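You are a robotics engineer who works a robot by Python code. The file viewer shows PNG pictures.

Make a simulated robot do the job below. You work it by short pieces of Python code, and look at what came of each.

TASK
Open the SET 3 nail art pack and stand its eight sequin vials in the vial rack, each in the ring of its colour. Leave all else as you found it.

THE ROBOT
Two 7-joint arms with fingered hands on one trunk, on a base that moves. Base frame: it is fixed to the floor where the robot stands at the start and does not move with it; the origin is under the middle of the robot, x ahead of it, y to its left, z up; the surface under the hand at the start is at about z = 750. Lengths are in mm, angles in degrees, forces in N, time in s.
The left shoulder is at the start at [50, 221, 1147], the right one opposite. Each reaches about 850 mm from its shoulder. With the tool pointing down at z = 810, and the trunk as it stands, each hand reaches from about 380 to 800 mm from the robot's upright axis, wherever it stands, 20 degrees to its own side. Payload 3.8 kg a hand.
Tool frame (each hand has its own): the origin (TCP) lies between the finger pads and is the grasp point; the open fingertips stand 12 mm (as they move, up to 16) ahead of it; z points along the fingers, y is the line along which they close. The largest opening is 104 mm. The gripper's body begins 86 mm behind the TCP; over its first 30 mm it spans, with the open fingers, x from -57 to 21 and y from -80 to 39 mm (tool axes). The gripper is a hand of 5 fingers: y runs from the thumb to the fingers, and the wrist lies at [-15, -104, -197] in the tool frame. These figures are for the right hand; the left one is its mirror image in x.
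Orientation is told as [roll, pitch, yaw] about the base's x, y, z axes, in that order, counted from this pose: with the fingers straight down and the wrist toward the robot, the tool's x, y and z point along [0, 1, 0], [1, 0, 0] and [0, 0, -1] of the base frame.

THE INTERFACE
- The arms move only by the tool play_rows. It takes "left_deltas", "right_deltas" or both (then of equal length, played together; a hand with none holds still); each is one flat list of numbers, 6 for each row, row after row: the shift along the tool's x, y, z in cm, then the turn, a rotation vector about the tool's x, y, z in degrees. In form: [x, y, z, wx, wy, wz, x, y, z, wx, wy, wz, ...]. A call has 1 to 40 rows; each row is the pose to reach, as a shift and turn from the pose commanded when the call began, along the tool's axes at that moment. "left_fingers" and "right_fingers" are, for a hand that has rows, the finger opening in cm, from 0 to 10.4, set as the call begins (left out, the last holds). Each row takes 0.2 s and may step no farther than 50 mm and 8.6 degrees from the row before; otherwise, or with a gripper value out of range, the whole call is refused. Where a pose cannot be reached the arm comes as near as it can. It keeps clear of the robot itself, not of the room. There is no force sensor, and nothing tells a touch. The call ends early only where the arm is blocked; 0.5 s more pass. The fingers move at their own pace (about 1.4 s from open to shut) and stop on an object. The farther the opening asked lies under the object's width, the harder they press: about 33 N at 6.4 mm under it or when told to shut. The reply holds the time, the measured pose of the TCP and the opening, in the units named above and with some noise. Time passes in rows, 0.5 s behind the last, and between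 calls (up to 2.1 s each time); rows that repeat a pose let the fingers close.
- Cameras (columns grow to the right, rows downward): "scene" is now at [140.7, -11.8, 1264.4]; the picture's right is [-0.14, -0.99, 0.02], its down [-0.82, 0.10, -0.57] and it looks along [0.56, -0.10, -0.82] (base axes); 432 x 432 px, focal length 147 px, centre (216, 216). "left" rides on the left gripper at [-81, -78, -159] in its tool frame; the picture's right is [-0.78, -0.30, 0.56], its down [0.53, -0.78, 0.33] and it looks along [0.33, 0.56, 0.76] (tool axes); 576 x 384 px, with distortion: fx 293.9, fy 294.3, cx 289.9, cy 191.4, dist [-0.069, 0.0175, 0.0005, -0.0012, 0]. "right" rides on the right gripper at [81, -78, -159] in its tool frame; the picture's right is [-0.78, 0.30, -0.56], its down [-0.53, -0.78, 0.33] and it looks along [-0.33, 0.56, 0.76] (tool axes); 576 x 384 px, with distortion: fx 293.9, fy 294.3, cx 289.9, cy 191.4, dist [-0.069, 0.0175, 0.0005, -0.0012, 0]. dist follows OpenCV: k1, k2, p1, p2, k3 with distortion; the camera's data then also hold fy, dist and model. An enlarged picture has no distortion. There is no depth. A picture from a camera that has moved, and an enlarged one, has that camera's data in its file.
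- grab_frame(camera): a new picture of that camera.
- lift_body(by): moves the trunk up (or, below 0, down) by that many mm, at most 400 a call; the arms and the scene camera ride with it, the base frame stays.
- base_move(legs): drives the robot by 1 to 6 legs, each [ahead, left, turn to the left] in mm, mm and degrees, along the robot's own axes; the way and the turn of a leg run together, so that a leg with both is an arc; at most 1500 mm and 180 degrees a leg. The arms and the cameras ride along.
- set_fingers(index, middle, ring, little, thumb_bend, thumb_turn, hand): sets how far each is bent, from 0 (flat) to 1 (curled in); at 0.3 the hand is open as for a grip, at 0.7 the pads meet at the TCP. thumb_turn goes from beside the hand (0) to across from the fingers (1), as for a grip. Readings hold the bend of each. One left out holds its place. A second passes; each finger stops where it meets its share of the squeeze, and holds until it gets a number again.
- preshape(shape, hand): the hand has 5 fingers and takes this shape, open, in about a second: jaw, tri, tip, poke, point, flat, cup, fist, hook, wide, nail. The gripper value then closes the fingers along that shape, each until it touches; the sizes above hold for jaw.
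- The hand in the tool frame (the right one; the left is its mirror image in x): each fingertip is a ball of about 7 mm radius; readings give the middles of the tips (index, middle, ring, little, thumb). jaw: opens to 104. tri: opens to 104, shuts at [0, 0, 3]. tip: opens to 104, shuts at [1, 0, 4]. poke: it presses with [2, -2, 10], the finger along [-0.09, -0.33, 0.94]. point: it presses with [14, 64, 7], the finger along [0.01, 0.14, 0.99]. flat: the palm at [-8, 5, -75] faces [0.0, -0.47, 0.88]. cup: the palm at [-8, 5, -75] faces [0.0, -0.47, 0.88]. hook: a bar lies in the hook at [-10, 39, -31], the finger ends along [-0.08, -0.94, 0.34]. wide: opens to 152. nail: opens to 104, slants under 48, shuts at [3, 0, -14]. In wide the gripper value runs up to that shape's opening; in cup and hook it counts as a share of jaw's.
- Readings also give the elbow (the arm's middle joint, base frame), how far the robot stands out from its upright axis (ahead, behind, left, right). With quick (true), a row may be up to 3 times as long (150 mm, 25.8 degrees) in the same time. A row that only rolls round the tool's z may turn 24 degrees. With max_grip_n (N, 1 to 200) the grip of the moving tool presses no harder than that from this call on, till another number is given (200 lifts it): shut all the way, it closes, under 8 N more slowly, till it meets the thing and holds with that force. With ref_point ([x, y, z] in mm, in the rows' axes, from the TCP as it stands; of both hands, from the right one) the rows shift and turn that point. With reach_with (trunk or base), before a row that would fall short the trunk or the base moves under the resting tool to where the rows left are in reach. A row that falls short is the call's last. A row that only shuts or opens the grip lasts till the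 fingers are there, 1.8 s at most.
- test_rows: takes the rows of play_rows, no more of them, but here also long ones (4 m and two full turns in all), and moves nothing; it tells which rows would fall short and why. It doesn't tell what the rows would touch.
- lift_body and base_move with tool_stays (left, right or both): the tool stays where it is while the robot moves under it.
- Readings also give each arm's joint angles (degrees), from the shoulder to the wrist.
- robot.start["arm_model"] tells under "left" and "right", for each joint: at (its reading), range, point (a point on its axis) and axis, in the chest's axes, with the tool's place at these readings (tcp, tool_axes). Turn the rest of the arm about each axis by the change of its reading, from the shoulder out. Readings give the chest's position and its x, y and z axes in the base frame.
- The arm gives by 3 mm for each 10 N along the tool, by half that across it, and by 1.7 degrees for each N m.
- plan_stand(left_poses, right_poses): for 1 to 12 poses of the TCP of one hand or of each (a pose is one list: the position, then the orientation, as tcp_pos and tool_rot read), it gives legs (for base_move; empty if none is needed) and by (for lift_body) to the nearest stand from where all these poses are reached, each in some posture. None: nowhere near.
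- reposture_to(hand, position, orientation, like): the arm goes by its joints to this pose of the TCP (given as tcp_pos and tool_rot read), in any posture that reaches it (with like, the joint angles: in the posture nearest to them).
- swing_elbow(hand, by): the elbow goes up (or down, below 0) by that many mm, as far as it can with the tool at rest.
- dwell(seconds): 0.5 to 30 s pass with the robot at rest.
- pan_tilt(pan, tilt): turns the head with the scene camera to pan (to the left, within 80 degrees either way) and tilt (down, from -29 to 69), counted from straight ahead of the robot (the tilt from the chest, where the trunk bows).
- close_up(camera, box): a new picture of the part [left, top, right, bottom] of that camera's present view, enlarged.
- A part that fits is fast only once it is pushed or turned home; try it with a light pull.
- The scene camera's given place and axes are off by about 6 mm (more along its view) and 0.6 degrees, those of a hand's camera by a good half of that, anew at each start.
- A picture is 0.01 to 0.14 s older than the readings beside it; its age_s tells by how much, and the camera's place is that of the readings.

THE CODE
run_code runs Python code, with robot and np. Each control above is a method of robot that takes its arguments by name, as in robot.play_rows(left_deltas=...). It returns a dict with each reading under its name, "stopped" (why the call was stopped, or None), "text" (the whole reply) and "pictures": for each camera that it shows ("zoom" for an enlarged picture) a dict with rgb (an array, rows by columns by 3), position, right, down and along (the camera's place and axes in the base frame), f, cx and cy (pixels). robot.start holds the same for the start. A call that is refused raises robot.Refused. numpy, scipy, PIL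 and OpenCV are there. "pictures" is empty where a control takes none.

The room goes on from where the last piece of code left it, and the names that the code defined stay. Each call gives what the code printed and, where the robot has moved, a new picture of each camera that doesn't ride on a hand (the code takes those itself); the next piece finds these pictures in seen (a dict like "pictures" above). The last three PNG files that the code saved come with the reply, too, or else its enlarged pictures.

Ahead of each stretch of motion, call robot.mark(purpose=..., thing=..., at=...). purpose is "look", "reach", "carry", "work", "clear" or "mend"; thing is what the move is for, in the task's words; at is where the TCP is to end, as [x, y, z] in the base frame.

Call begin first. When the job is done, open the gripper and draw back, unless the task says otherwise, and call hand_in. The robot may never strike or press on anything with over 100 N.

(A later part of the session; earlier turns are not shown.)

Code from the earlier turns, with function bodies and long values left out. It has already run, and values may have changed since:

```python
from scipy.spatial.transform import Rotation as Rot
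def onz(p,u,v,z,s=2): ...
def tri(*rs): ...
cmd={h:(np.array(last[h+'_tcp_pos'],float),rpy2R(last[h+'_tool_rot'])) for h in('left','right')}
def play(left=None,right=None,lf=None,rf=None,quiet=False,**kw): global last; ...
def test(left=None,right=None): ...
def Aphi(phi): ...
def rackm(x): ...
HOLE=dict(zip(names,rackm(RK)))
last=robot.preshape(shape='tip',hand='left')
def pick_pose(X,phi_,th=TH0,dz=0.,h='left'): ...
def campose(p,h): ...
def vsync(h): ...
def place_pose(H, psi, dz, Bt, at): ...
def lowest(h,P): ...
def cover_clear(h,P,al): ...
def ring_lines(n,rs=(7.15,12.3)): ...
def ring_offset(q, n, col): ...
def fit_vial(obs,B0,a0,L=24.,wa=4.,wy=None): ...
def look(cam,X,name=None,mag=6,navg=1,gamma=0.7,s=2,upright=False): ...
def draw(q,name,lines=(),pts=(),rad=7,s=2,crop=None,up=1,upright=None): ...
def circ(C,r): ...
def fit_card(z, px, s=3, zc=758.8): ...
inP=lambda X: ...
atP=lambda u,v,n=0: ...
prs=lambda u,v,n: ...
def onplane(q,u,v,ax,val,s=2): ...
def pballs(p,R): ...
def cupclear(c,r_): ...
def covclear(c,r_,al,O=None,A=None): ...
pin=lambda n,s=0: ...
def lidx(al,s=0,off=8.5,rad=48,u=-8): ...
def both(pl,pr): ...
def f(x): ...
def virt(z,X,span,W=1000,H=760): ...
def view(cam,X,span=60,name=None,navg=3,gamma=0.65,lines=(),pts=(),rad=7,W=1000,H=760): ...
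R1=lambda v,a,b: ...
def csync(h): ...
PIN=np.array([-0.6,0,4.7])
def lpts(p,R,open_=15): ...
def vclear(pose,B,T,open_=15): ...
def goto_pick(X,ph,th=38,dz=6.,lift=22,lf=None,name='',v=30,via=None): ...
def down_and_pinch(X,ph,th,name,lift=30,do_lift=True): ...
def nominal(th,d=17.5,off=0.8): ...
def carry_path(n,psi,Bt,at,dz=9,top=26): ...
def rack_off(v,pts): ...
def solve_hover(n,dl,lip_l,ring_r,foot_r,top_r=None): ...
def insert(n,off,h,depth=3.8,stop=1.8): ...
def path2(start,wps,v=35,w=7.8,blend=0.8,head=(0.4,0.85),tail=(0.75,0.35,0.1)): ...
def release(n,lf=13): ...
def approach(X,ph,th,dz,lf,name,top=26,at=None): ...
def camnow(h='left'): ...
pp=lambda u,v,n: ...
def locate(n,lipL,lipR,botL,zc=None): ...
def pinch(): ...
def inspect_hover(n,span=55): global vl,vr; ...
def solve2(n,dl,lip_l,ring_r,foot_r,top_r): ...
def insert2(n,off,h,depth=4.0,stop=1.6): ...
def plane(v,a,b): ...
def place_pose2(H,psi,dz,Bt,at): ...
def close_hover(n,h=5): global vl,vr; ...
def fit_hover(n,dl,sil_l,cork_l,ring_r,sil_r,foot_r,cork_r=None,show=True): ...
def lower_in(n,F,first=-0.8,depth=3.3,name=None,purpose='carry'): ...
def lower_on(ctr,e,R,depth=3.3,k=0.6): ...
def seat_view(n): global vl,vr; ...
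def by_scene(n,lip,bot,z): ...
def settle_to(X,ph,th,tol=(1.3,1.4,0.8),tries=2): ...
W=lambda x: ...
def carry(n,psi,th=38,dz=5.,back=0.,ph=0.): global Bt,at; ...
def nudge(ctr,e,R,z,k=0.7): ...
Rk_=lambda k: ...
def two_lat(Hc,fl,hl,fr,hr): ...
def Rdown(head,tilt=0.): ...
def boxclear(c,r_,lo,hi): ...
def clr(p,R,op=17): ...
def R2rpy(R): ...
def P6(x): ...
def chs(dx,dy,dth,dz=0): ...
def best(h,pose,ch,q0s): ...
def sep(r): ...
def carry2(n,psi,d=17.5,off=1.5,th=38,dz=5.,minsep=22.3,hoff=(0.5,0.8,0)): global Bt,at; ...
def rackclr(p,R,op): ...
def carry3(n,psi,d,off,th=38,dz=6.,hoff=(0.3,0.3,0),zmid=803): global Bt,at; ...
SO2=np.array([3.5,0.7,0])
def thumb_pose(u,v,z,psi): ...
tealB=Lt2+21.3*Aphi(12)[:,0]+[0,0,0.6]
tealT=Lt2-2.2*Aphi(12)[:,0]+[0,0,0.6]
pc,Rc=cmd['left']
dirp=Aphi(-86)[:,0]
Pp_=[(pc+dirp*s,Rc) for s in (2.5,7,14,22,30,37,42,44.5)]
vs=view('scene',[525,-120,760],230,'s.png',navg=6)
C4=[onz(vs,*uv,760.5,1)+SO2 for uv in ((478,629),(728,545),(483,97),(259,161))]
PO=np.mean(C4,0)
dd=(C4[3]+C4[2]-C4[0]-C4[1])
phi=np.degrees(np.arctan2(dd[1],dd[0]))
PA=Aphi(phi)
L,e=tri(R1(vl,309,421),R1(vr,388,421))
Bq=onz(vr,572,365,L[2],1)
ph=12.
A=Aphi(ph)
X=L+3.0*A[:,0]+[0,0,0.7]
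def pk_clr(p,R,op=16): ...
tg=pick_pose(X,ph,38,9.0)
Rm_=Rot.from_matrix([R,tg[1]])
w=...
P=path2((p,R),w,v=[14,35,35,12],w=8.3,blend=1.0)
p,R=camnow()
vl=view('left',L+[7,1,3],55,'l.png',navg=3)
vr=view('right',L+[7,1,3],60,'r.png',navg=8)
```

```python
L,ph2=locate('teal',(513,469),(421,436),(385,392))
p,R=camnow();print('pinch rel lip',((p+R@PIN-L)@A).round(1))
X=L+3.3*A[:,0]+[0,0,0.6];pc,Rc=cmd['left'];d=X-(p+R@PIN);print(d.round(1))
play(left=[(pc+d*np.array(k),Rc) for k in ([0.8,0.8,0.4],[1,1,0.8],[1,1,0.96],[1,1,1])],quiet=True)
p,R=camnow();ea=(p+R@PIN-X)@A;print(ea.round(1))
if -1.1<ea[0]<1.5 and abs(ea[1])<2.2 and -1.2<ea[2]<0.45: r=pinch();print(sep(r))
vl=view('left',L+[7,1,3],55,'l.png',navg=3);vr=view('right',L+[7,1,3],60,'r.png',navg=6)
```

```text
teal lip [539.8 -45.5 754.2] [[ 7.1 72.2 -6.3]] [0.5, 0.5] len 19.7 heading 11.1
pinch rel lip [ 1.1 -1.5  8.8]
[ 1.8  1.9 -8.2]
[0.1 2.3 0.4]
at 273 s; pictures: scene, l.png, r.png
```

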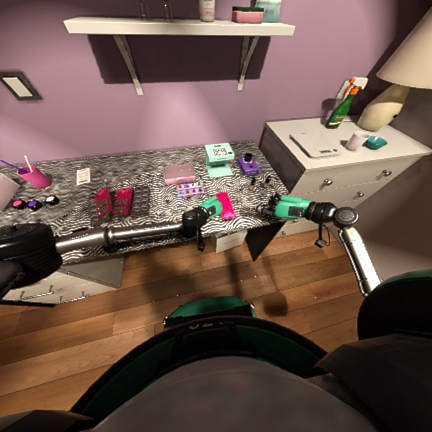

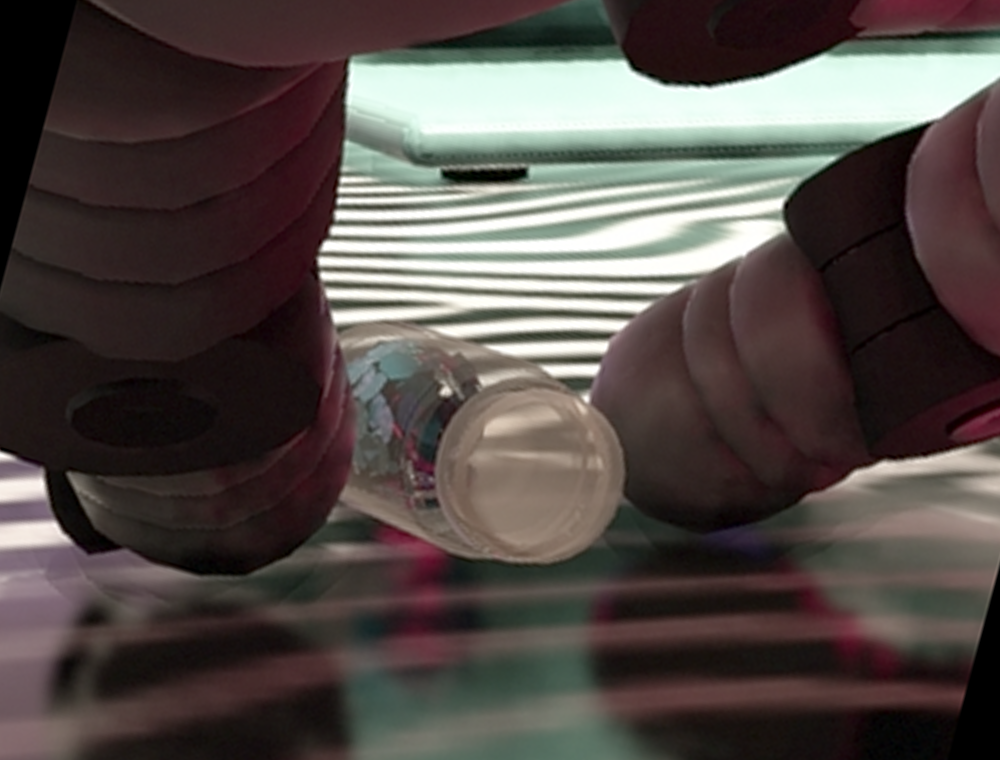

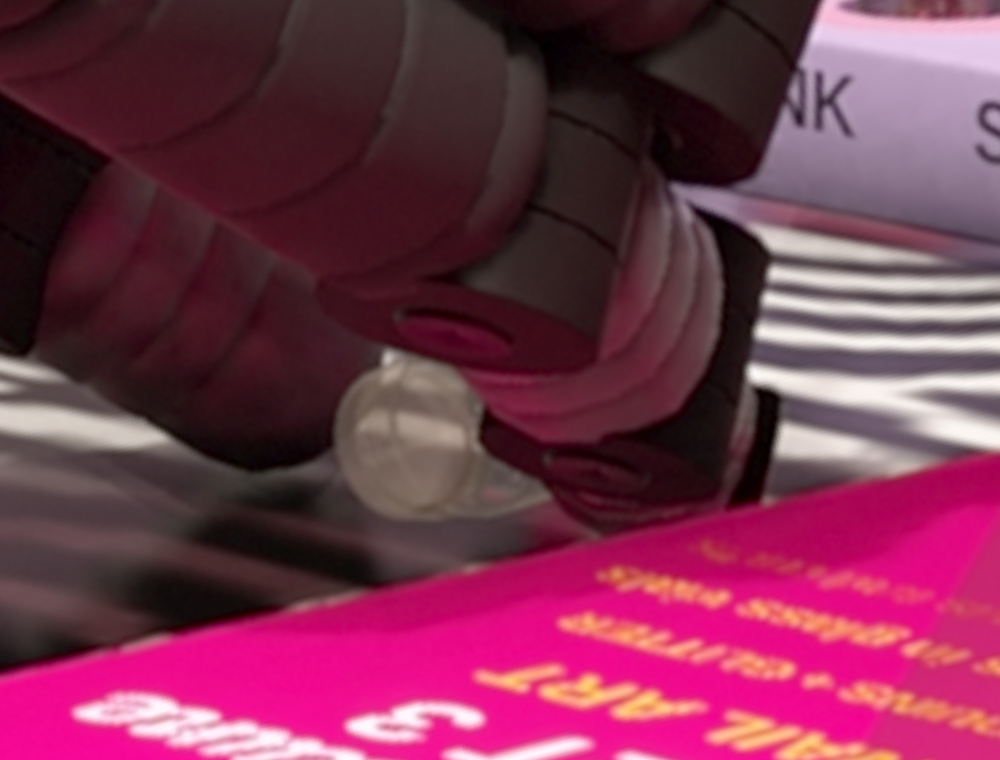

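```python
r=pinch();print(sep(r))
p,R=cmd['left'];robot.mark(purpose='carry',thing='teal sequin vial',at=[float(x) for x in HOLE['teal']+[-3,4,25]])
r=play(left=[(p+[0,0,z],R) for z in (2.5,8,15)],quiet=True);print('lifted: tips apart',sep(r),r['left_fingertips'][0],r['left_fingertips'][4])
C=camnow()[0];vl=view('left',C,55,'l.png');vr=view('right',C,60,'r.png')
```

```text
gap 0.0 [-0.9, 11.4, 5.1] [0.1, -10.5, 4.4] 273.9
21.9
lifted: tips apart 21.4 [-1.2, 10.6, 5.5] [0.1, -10.7, 4.1]
at 275 s; pictures: scene, l.png, r.png
```

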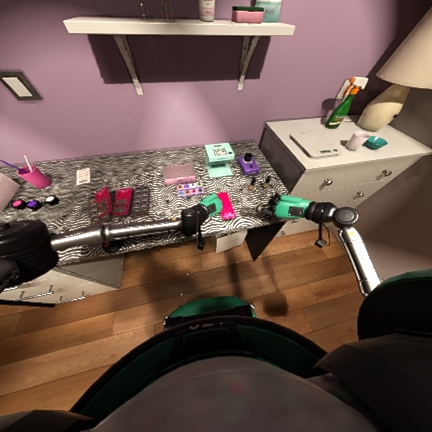

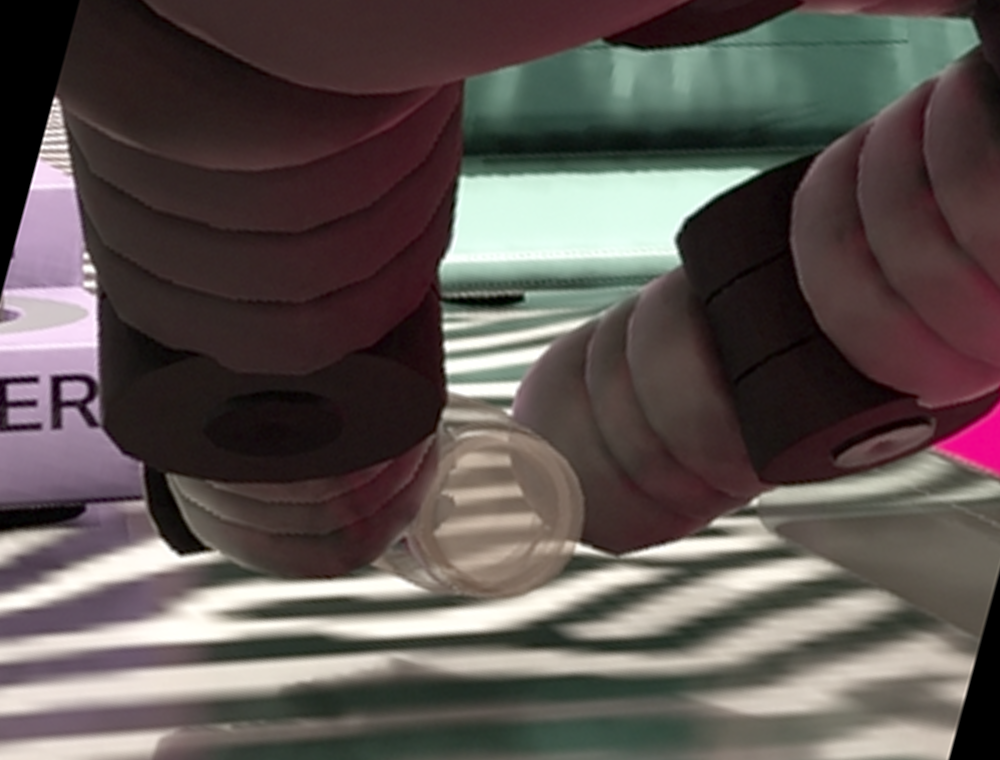

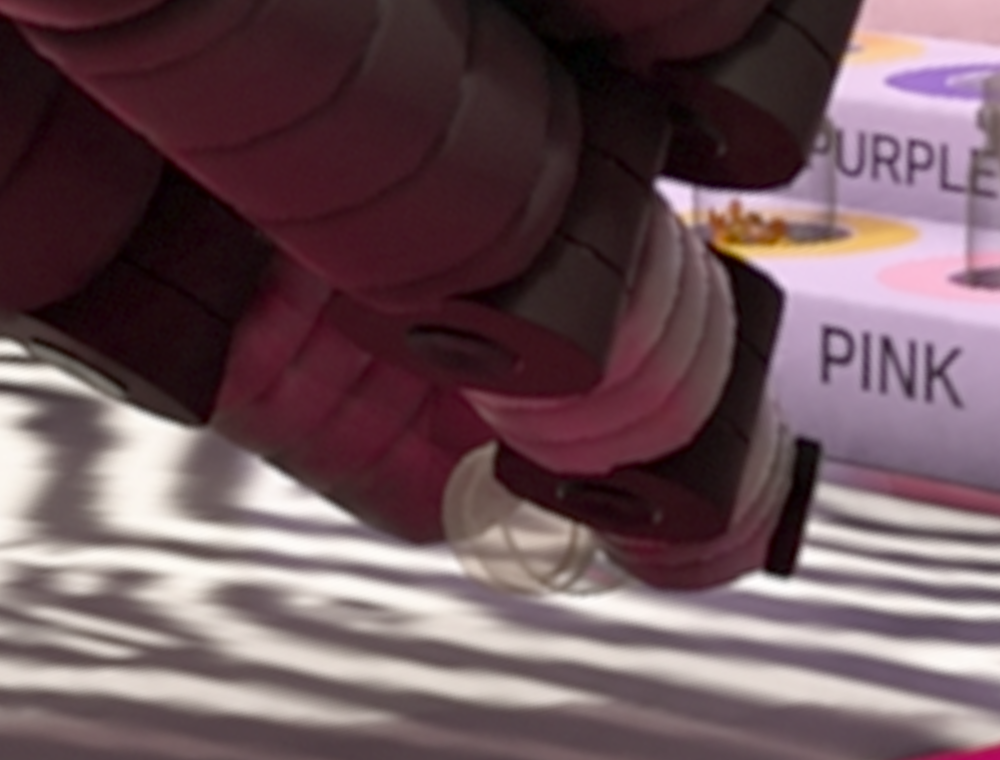

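```python
p,R=camnow();Lq,e=tri(R1(vl,493,509),R1(vr,522,515));ft=np.array(last['left_fingertips']);mid=p+R@ft[[0,4]].mean(0)
print(Lq,e,'lip rel pinch',((Lq-(p+R@PIN))@A).round(1),'rel tips',((Lq-mid)@A).round(1))
print('vial bottom dir', ((onz(vl,415,478,Lq[2],1)-Lq)@A).round(1))
```

```text
[541.6 -42.4 766. ] [0.4, 0.4] lip rel pinch [-1.7 -0.4 -4.7] rel tips [-1.8 -0.4 -4.7]
vial bottom dir [12.4 -0.3  0. ]
at 275 s; pictures: none, as the robot has not moved
```

```python
pc,Rc=cmd['left'];robot.mark(purpose='mend',thing='teal sequin vial',at=[float(x) for x in pc-[0,0,15]])
play(left=[(pc-[0,0,z],Rc) for z in (4,10,13,13.6)],quiet=True)
r=play(left=[cmd['left']],lf=14.5,quiet=True)
p,R=camnow();print((p+R@PIN).round(1),sep(r))
vl=view('left',L+[7,1,3],55,'l.png',navg=3);vr=view('right',L+[7,1,3],60,'r.png',navg=6)
```

```text
[544.1 -41.8 757.3] 31.2
at 278 s; pictures: scene, l.png, r.png
```

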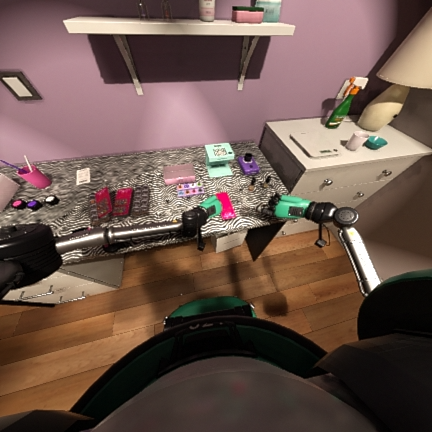

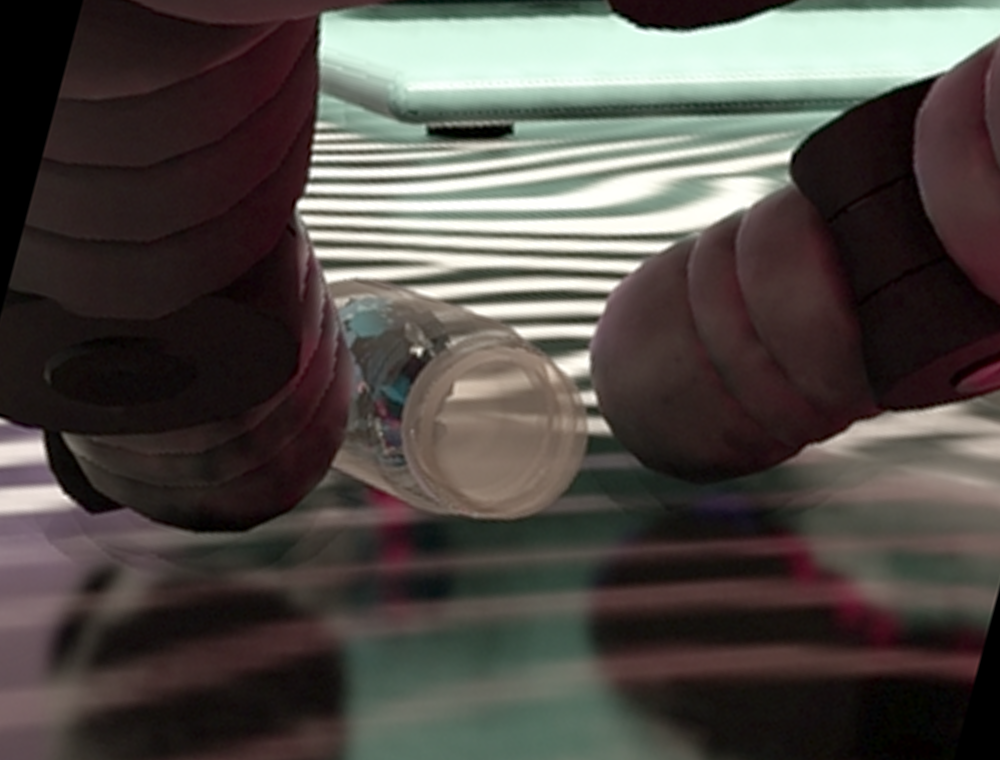

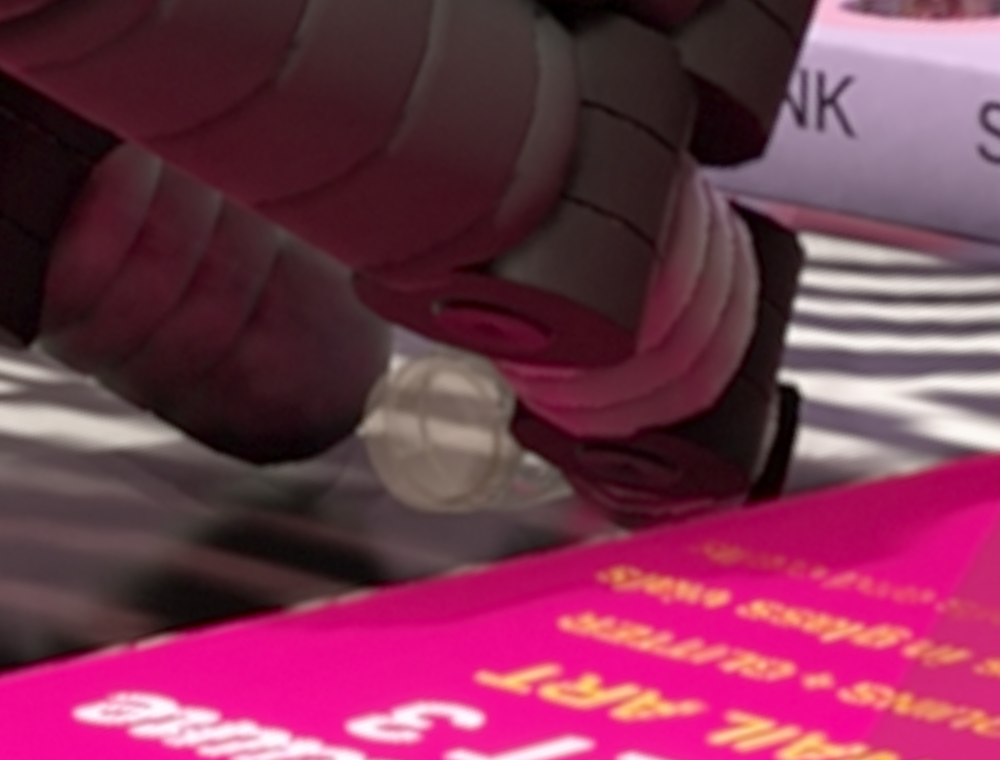

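```python
Lq,e=tri(R1(vl,491,427),R1(vr,452,431));p,R=camnow();print(Lq,e,((p+R@PIN-Lq)@A).round(1))
pc,Rc=cmd['left'];d=A@np.array([2.6,-0.4,-1.7])
play(left=[(pc+d*[1,1,0.4],Rc),(pc+d,Rc)],quiet=True)
p,R=camnow();print(((p+R@PIN-Lq)@A).round(1))
vl=view('left',L+[7,1,3],55,'l.png',navg=3);vr=view('right',L+[7,1,3],60,'r.png',navg=6)
```

```text
[544.  -43.5 754.7] [0.4, 0.4] [0.5 1.6 2.6]
[ 1.9 -0.3  0.8]
at 279 s; pictures: scene, l.png, r.png
```

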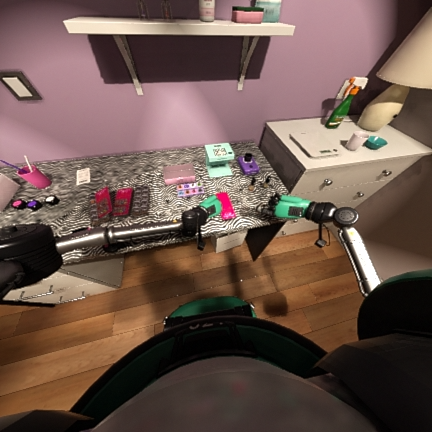

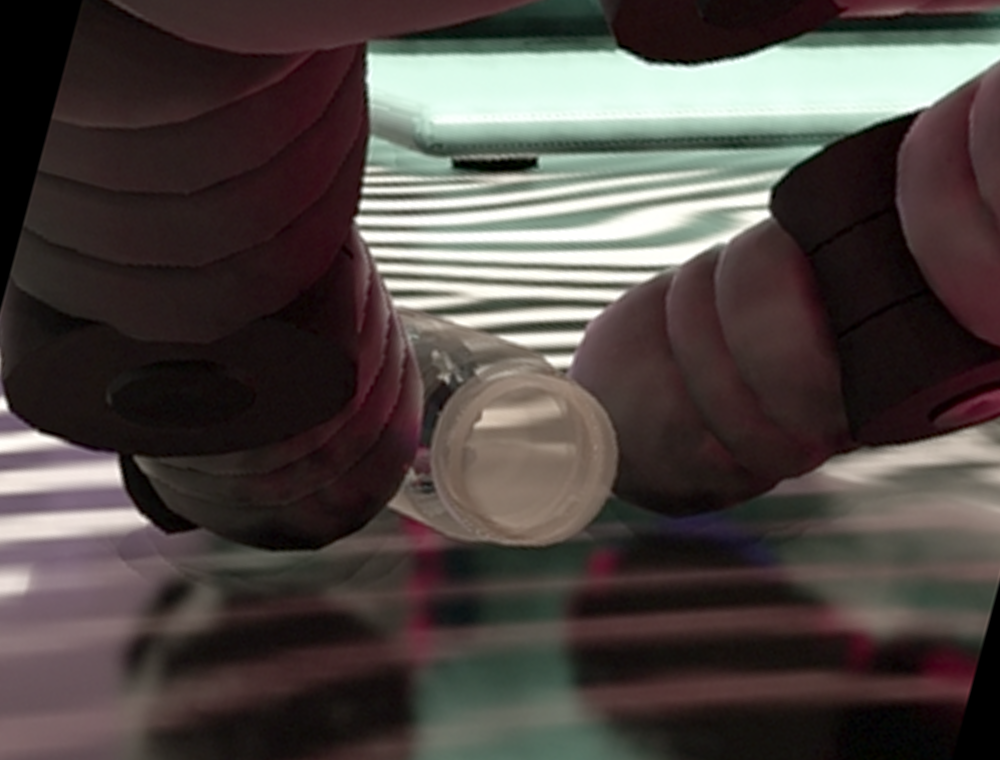

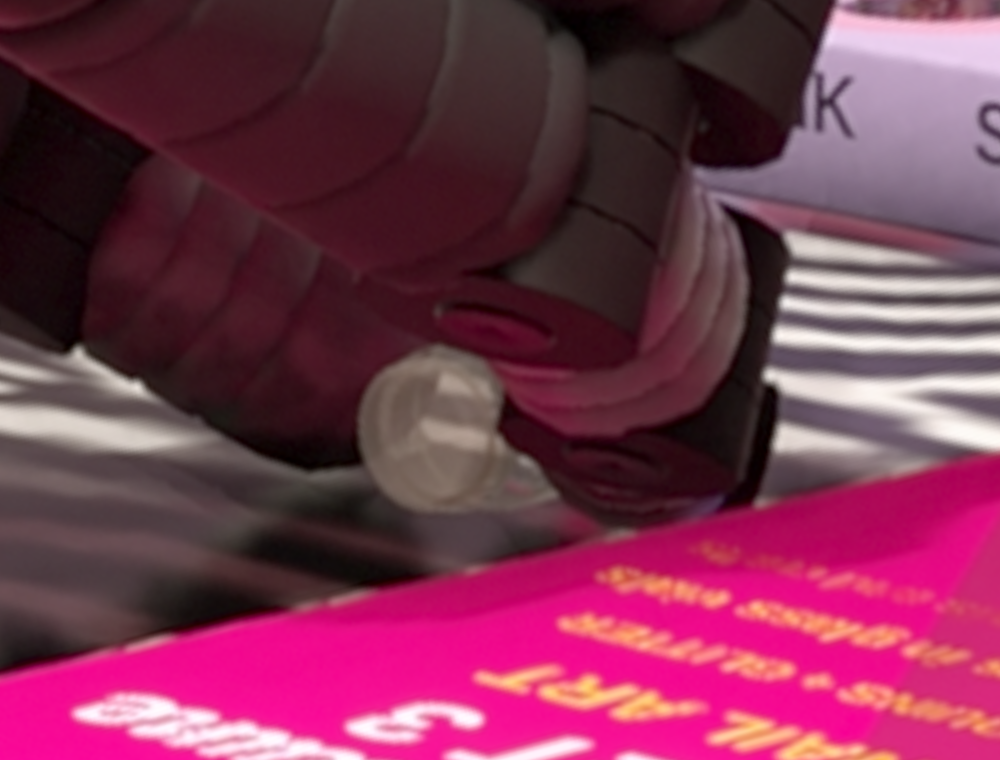

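```python
pc,Rc=cmd['left'];d=A@np.array([2.8,0.2,0.4])
play(left=[(pc+d*0.7,Rc),(pc+d,Rc)],quiet=True)
p,R=camnow();ea=((p+R@PIN-Lq)@A);print(ea.round(1))
if 3.6<ea[0]<6.5 and abs(ea[1])<2.2:
    r=pinch();print(sep(r))
    p,R=cmd['left'];robot.mark(purpose='carry',thing='teal sequin vial',at=[float(x) for x in HOLE['teal']+[-3,4,25]])
    r=play(left=[(p+[0,0,z],R) for z in (2.5,8,15)],quiet=True);print('lifted: tips apart',sep(r),r['left_fingertips'][0],r['left_fingertips'][4])
C=camnow()[0];vl=view('left',C,55,'l.png');vr=view('right',C,60,'r.png')
```

```text
[4.6 0.8 1.1]
gap 9.6 [-0.6, 11.0, 3.7] [0.0, -11.6, 2.3] 280.2
22.7
lifted: tips apart 21.9 [-0.6, 10.2, 3.9] [0.0, -11.6, 2.3]
at 281 s; pictures: scene, l.png, r.png
```

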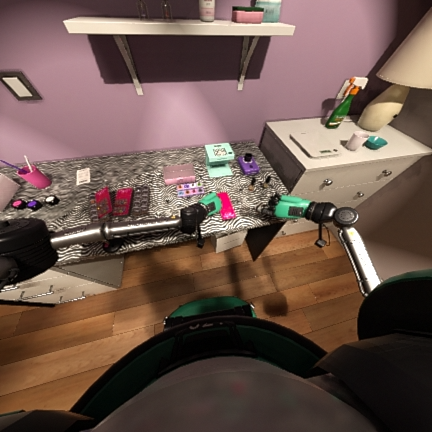

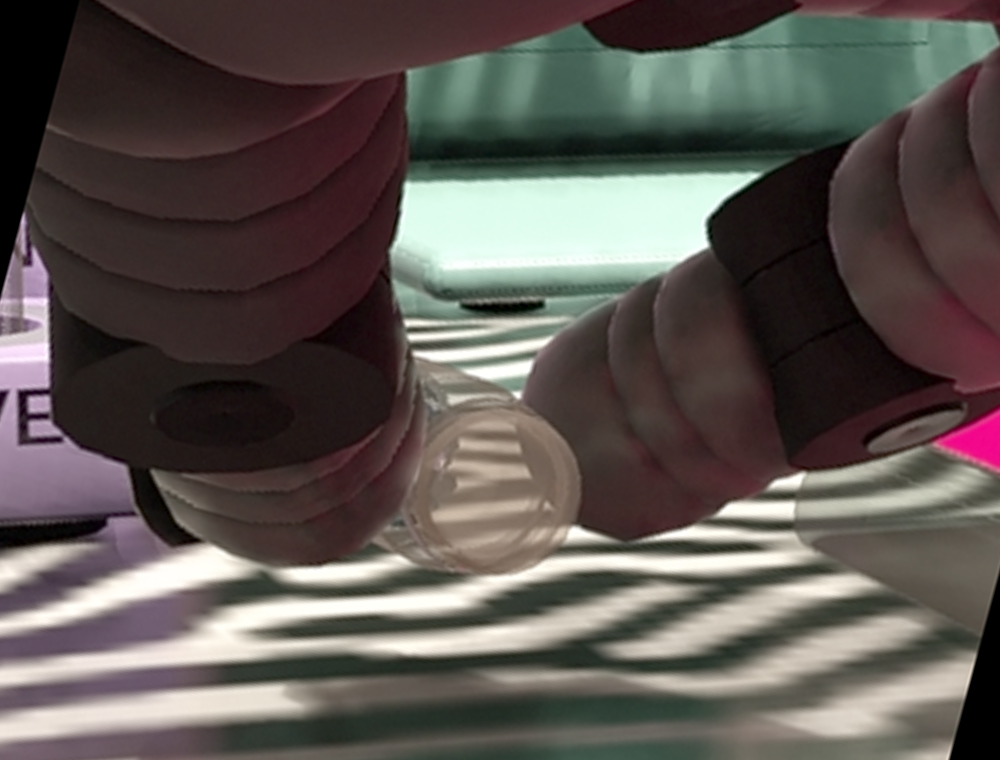

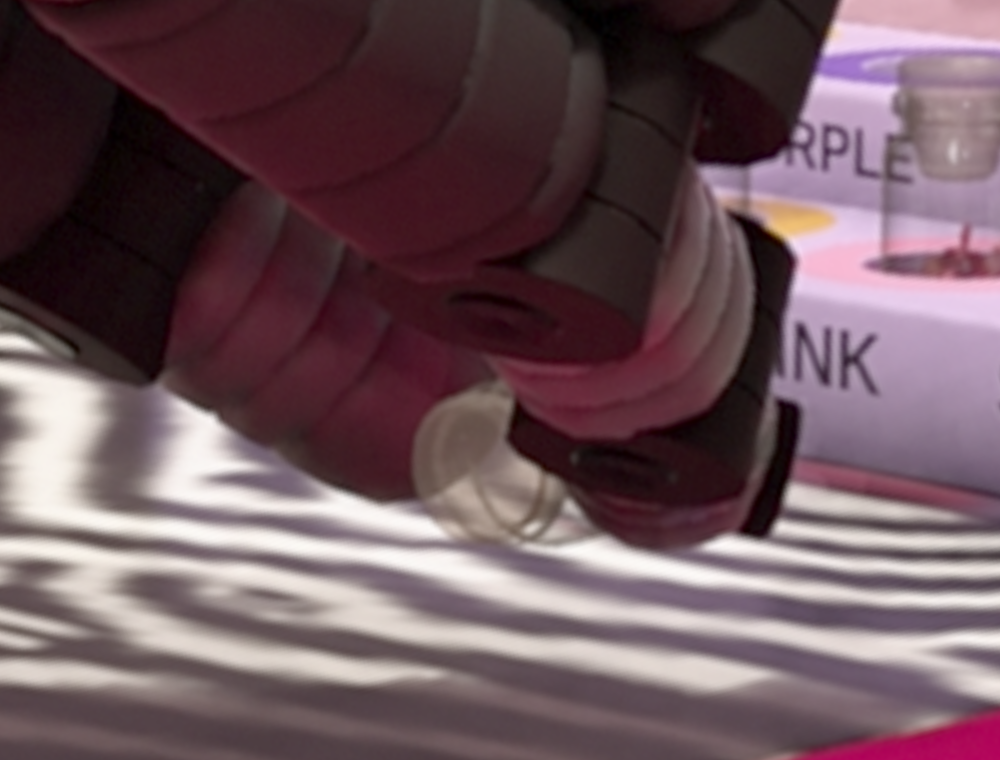

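```python
p,R=camnow();Lq,e=tri(R1(vl,489,486),R1(vr,490,467));rel=((Lq-(p+R@PIN))@A);print(Lq,e,'lip rel pinch',rel.round(1))
d_=float(np.clip(21.3+rel[0]-1.5,14,18));Bt_,at_=nominal(38,d=d_,off=2.7)
for psi in (-25,-32,-40):
    E=place_pose2(HOLE['teal']+[1.2,-0.5,0],psi,-4,Bt_,at_);print(psi,rackclr(*E,8.5),rackclr(*E,14))
if rel[2]>-3.8:
    ok=carry3('teal',-35,d_,2.7,dz=6.5,hoff=(0.8,0.2,0));print(ok)
    if ok: close_hover('teal')
```

```text
[545.7 -42.5 767.2] [0.2, 0.2] lip rel pinch [-3.5  0.8 -2.3]
-25 {'back': (5.0, 0), 'front': (4.6, 3), 'vials': (10.1, 3, 'gold')} {'back': (3.6, 0), 'front': (4.6, 3), 'vials': (8.4, 3, 'gold')}
-32 {'back': (3.6, 0), 'front': (4.6, 3), 'vials': (11.3, 3, 'gold')} {'back': (2.0, 0), 'front': (4.6, 3), 'vials': (10.0, 3, 'gold')}
-40 {'back': (2.1, 0), 'front': (4.6, 3), 'vials': (12.9, 3, 'gold')} {'back': (0.3, 0), 'front': (4.6, 3), 'vials': (11.9, 3, 'gold')}
22 rows; least clearance to standing vials 8.1
t 285.8 stopped None
left [619.7, 76.7, 792.1] [-37.9, -0.4, 54.8] gap 7.9 q [35.3, 15.5, -43.5, 91.3, -14.2, -73.7, 112.9] err [-0.8  0.5  1.7] 0.5
tips apart 21.9 [-0.6, 10.2, 3.9] [0.0, -11.6, 2.3]
True
model foot [ 0.6 -0.6  7.9]
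at 286 s; pictures: scene, l.png, r.png
```

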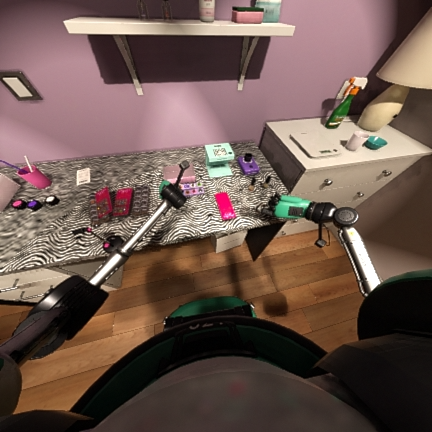

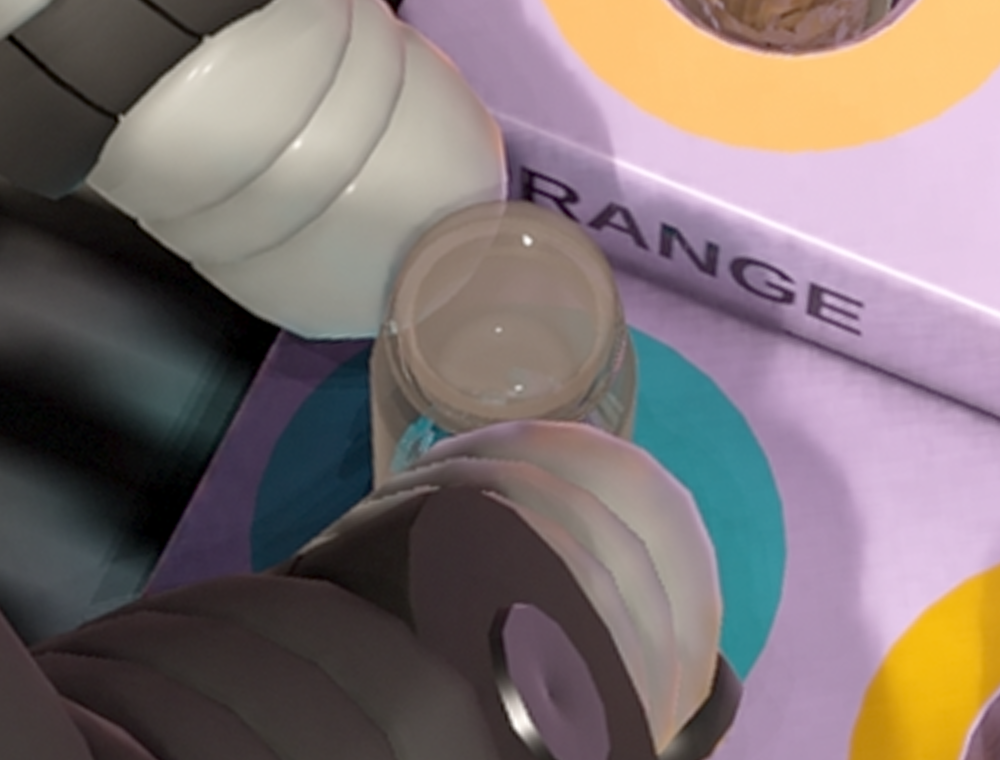

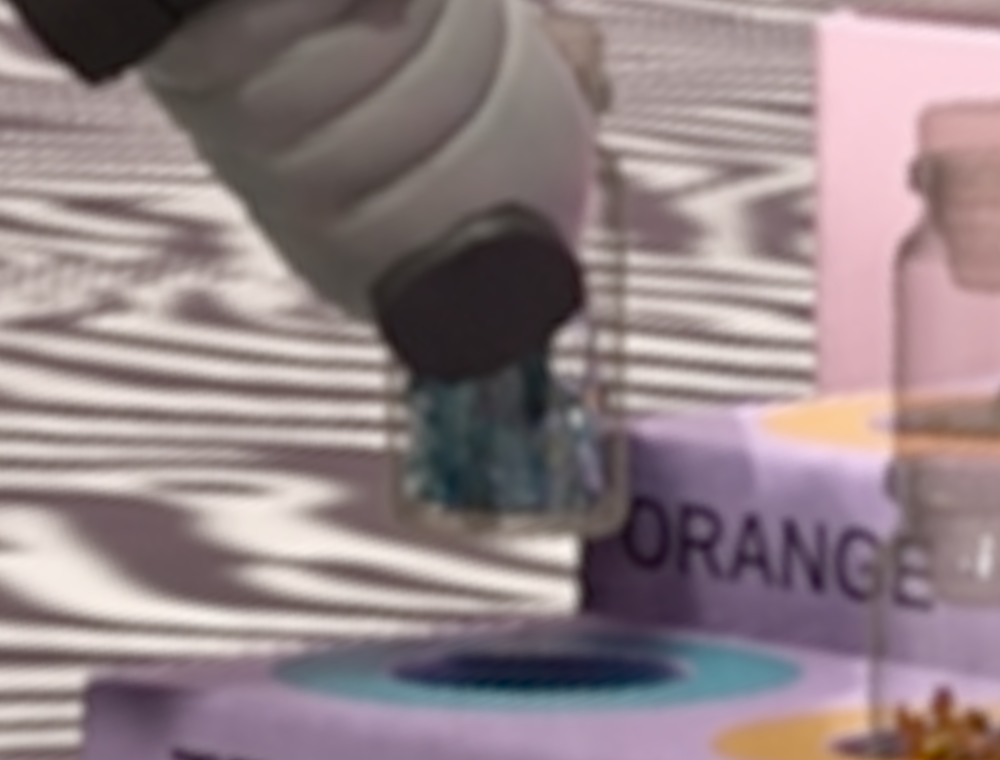

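```python
dl=rack_off(vl,[('teal',12.5,[(250,540),(278,440),(360,356),(640,333),(745,425),(787,540),(762,645)]),('gold',12.5,[(851,750),(890,650),(990,568)]),('orange',12.5,[(548,10),(640,108),(790,151),(930,115),(995,55)])])
F,a=fit_hover('teal',dl,[(370,390),(374,485),(637,380),(633,435)],(506,302),(537,672),[(385,380),(387,500),(629,190),(629,350),(630,500)],(508.5,519))
p,R=camnow();Fw=HOLE['teal']+dl+F;Bt=R.T@(Fw-p);print('foot in tool',Bt.round(1))
ctr,e,Rh=lower_in('teal',F*[0.8,0.8,1],first=0.2)
close_hover('teal')
```

```text
rack off [ 3.07 -0.37] rms 0.34
foot [-1.34  0.39  7.14] +- [0.13 0.12] tilt [-3.  -2.6] res [ 1.9  0.9  0.2  1.8  0.7  0.6  2.   0.9  0.5  0.9 -1.3  0.3 -0.6 -0.5]
foot in tool [ 7.4  0.6 20.1]
foot now [-1.05 -0.22  1.95]
model foot [ 1.8 -0.5  1.9]
at 287 s; pictures: scene, l.png, r.png
```

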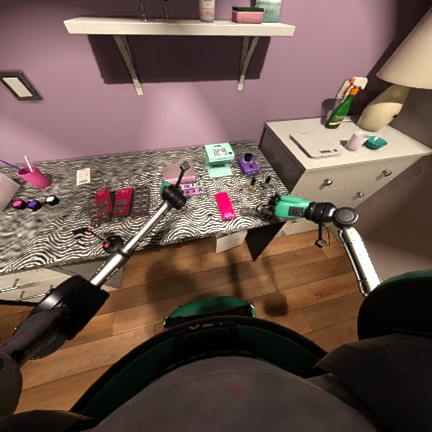

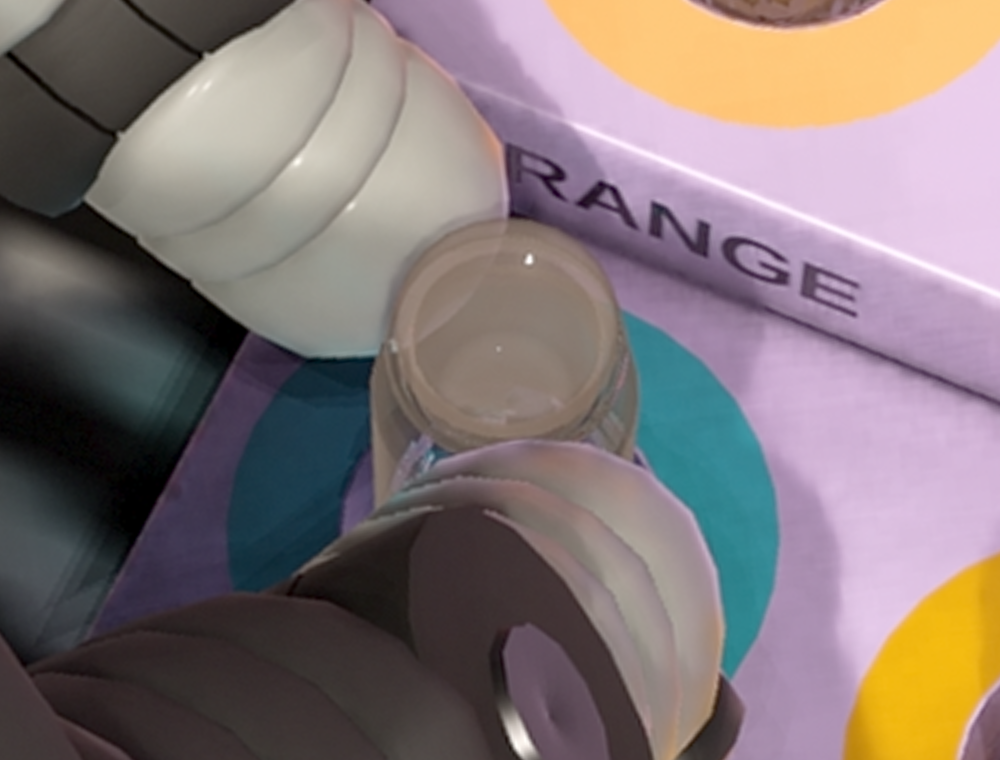

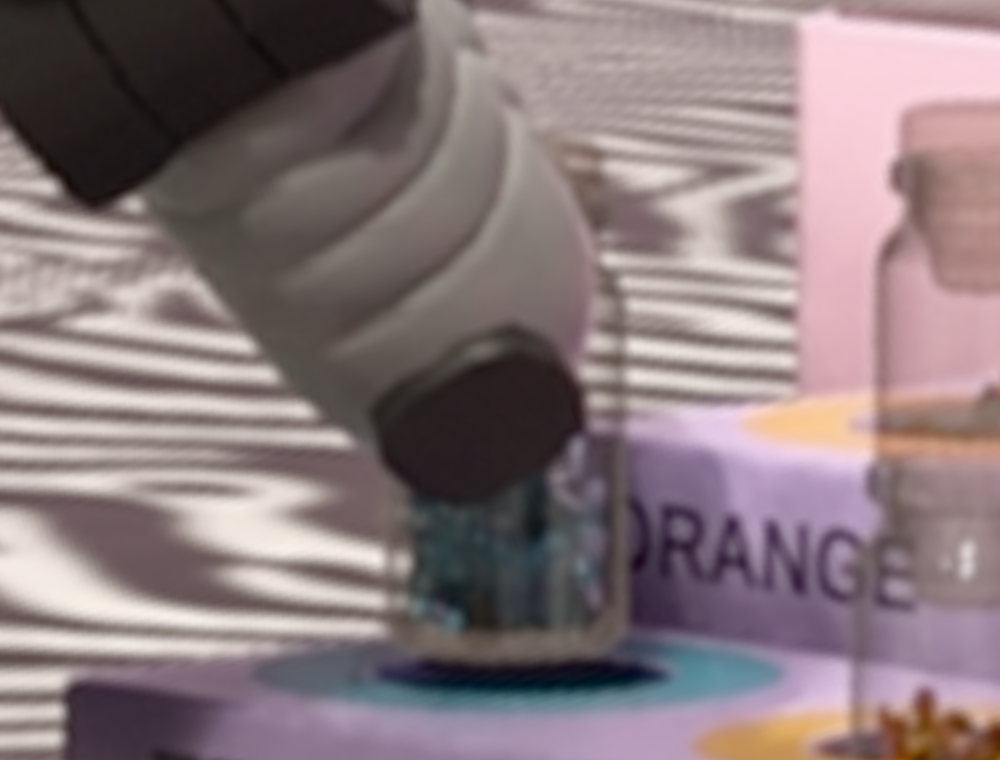

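```python
p0,Rh=camnow();F=np.array([-0.8,-0.35,1.4]);ctr=p0-F;e=F.copy()
e=nudge(ctr,e,Rh,-2.0,0.55)
seat_view('teal')
```

```text
foot now [ 0.91  0.52 -1.84]
at 288 s; pictures: scene, l.png, r.png
```

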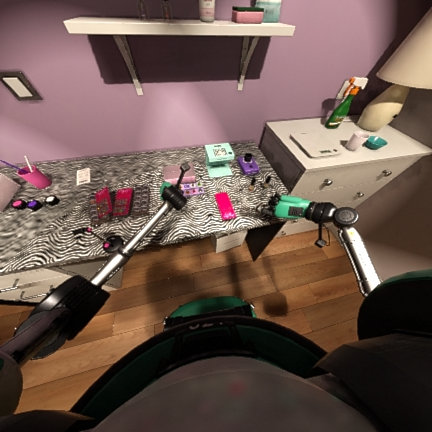

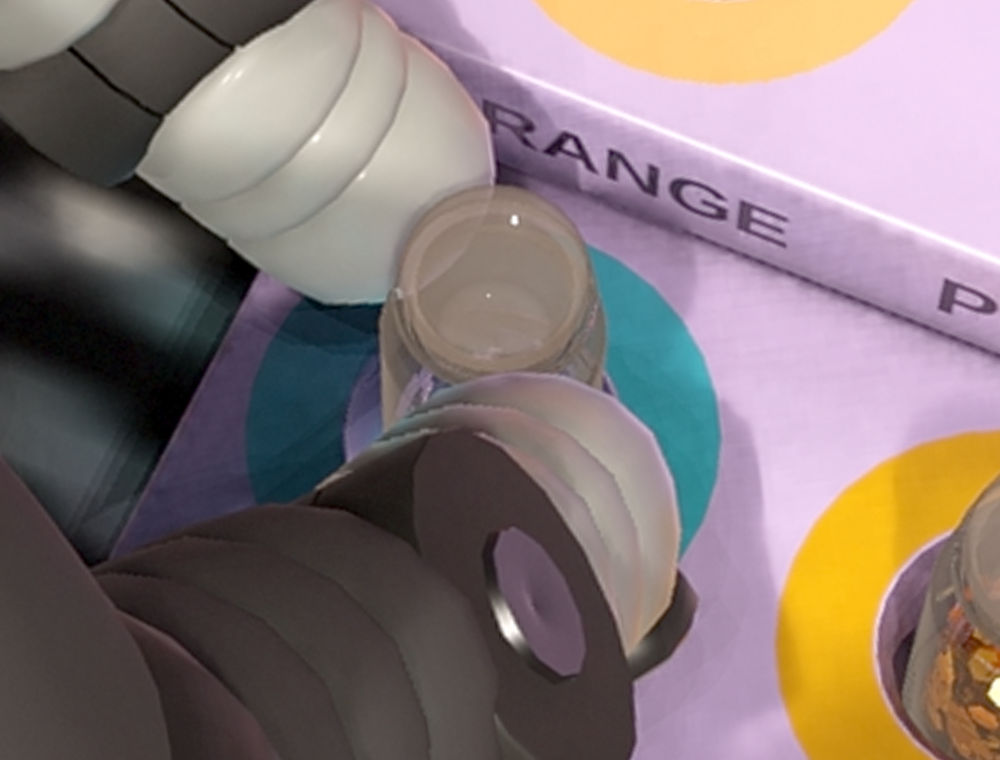

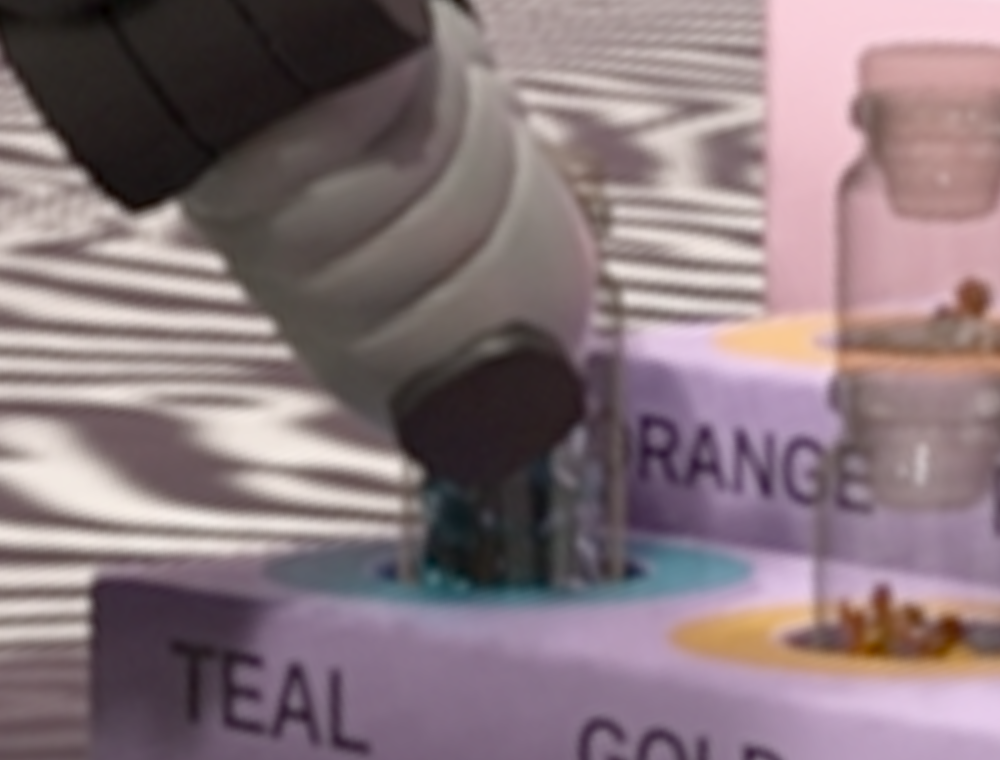

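```python
pc,Rc=cmd['left'];t=pc+np.array([-0.15,0.15,-2.6])
play(left=[(pc+(t-pc)*0.55,Rc),(t,Rc)],quiet=True)
seat_view('teal');print(sep(last))
```

```text
21.9
at 289 s; pictures: scene, l.png, r.png
```

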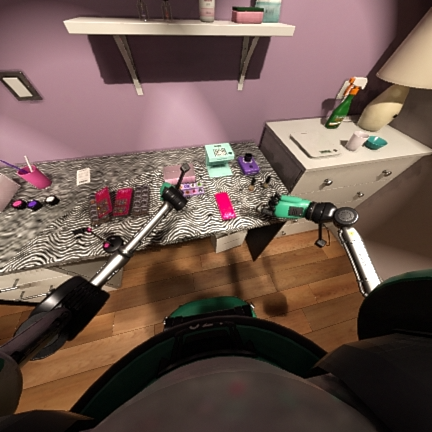

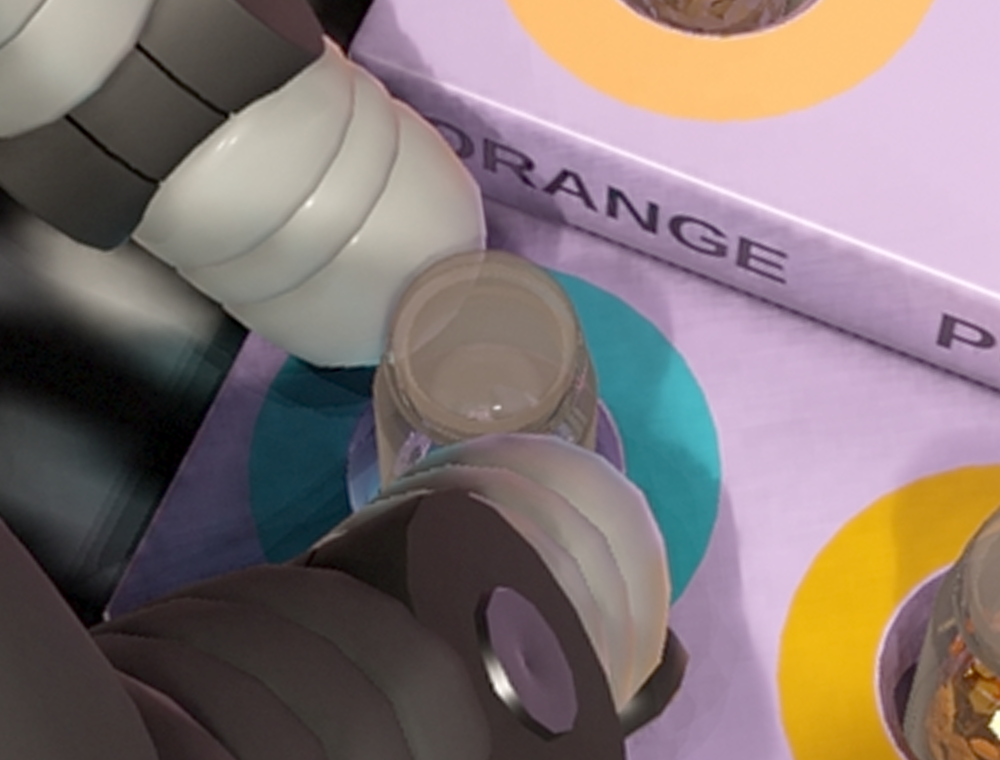

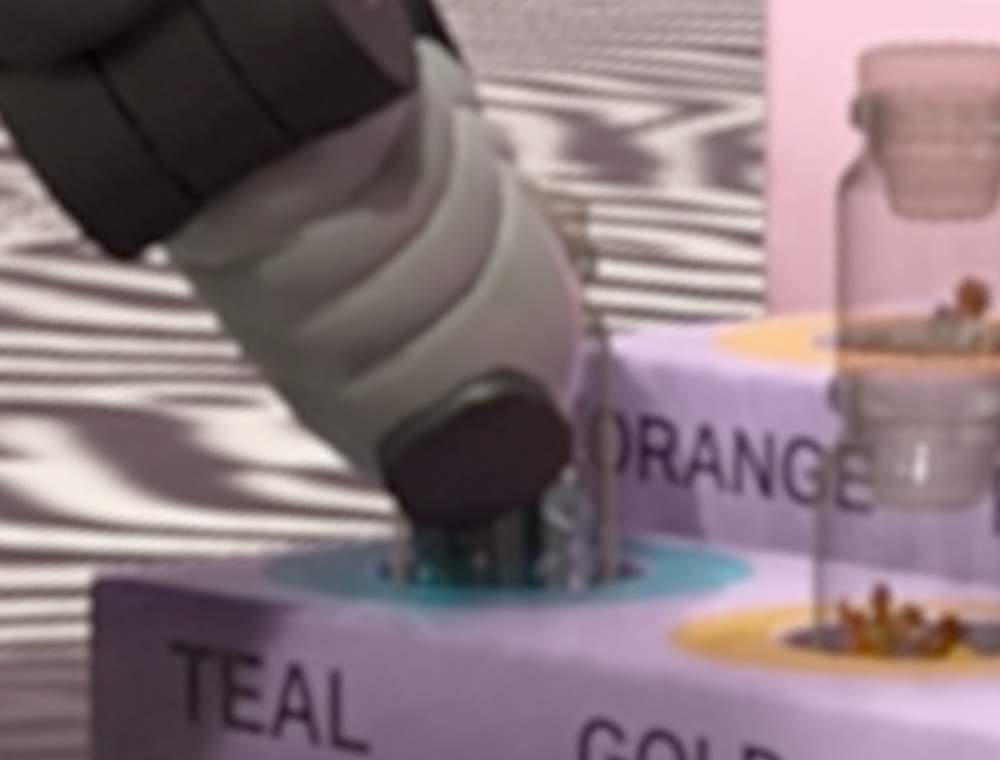

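```python
robot.mark(purpose='clear',thing='teal sequin vial',at=[float(x) for x in camnow()[0]])
r=play(left=[cmd['left']],lf=15.5,quiet=True);print(sep(r),r['left_fingertips'][0],r['left_fingertips'][4])
seat_view('teal');vl2=view('left',[675,22,775],90,'l2.png',navg=4)
```

```text
30.9 [-0.3, 15.2, 4.0] [0.7, -15.7, 3.5]
at 290 s; pictures: scene, l.png, r.png, l2.png
```

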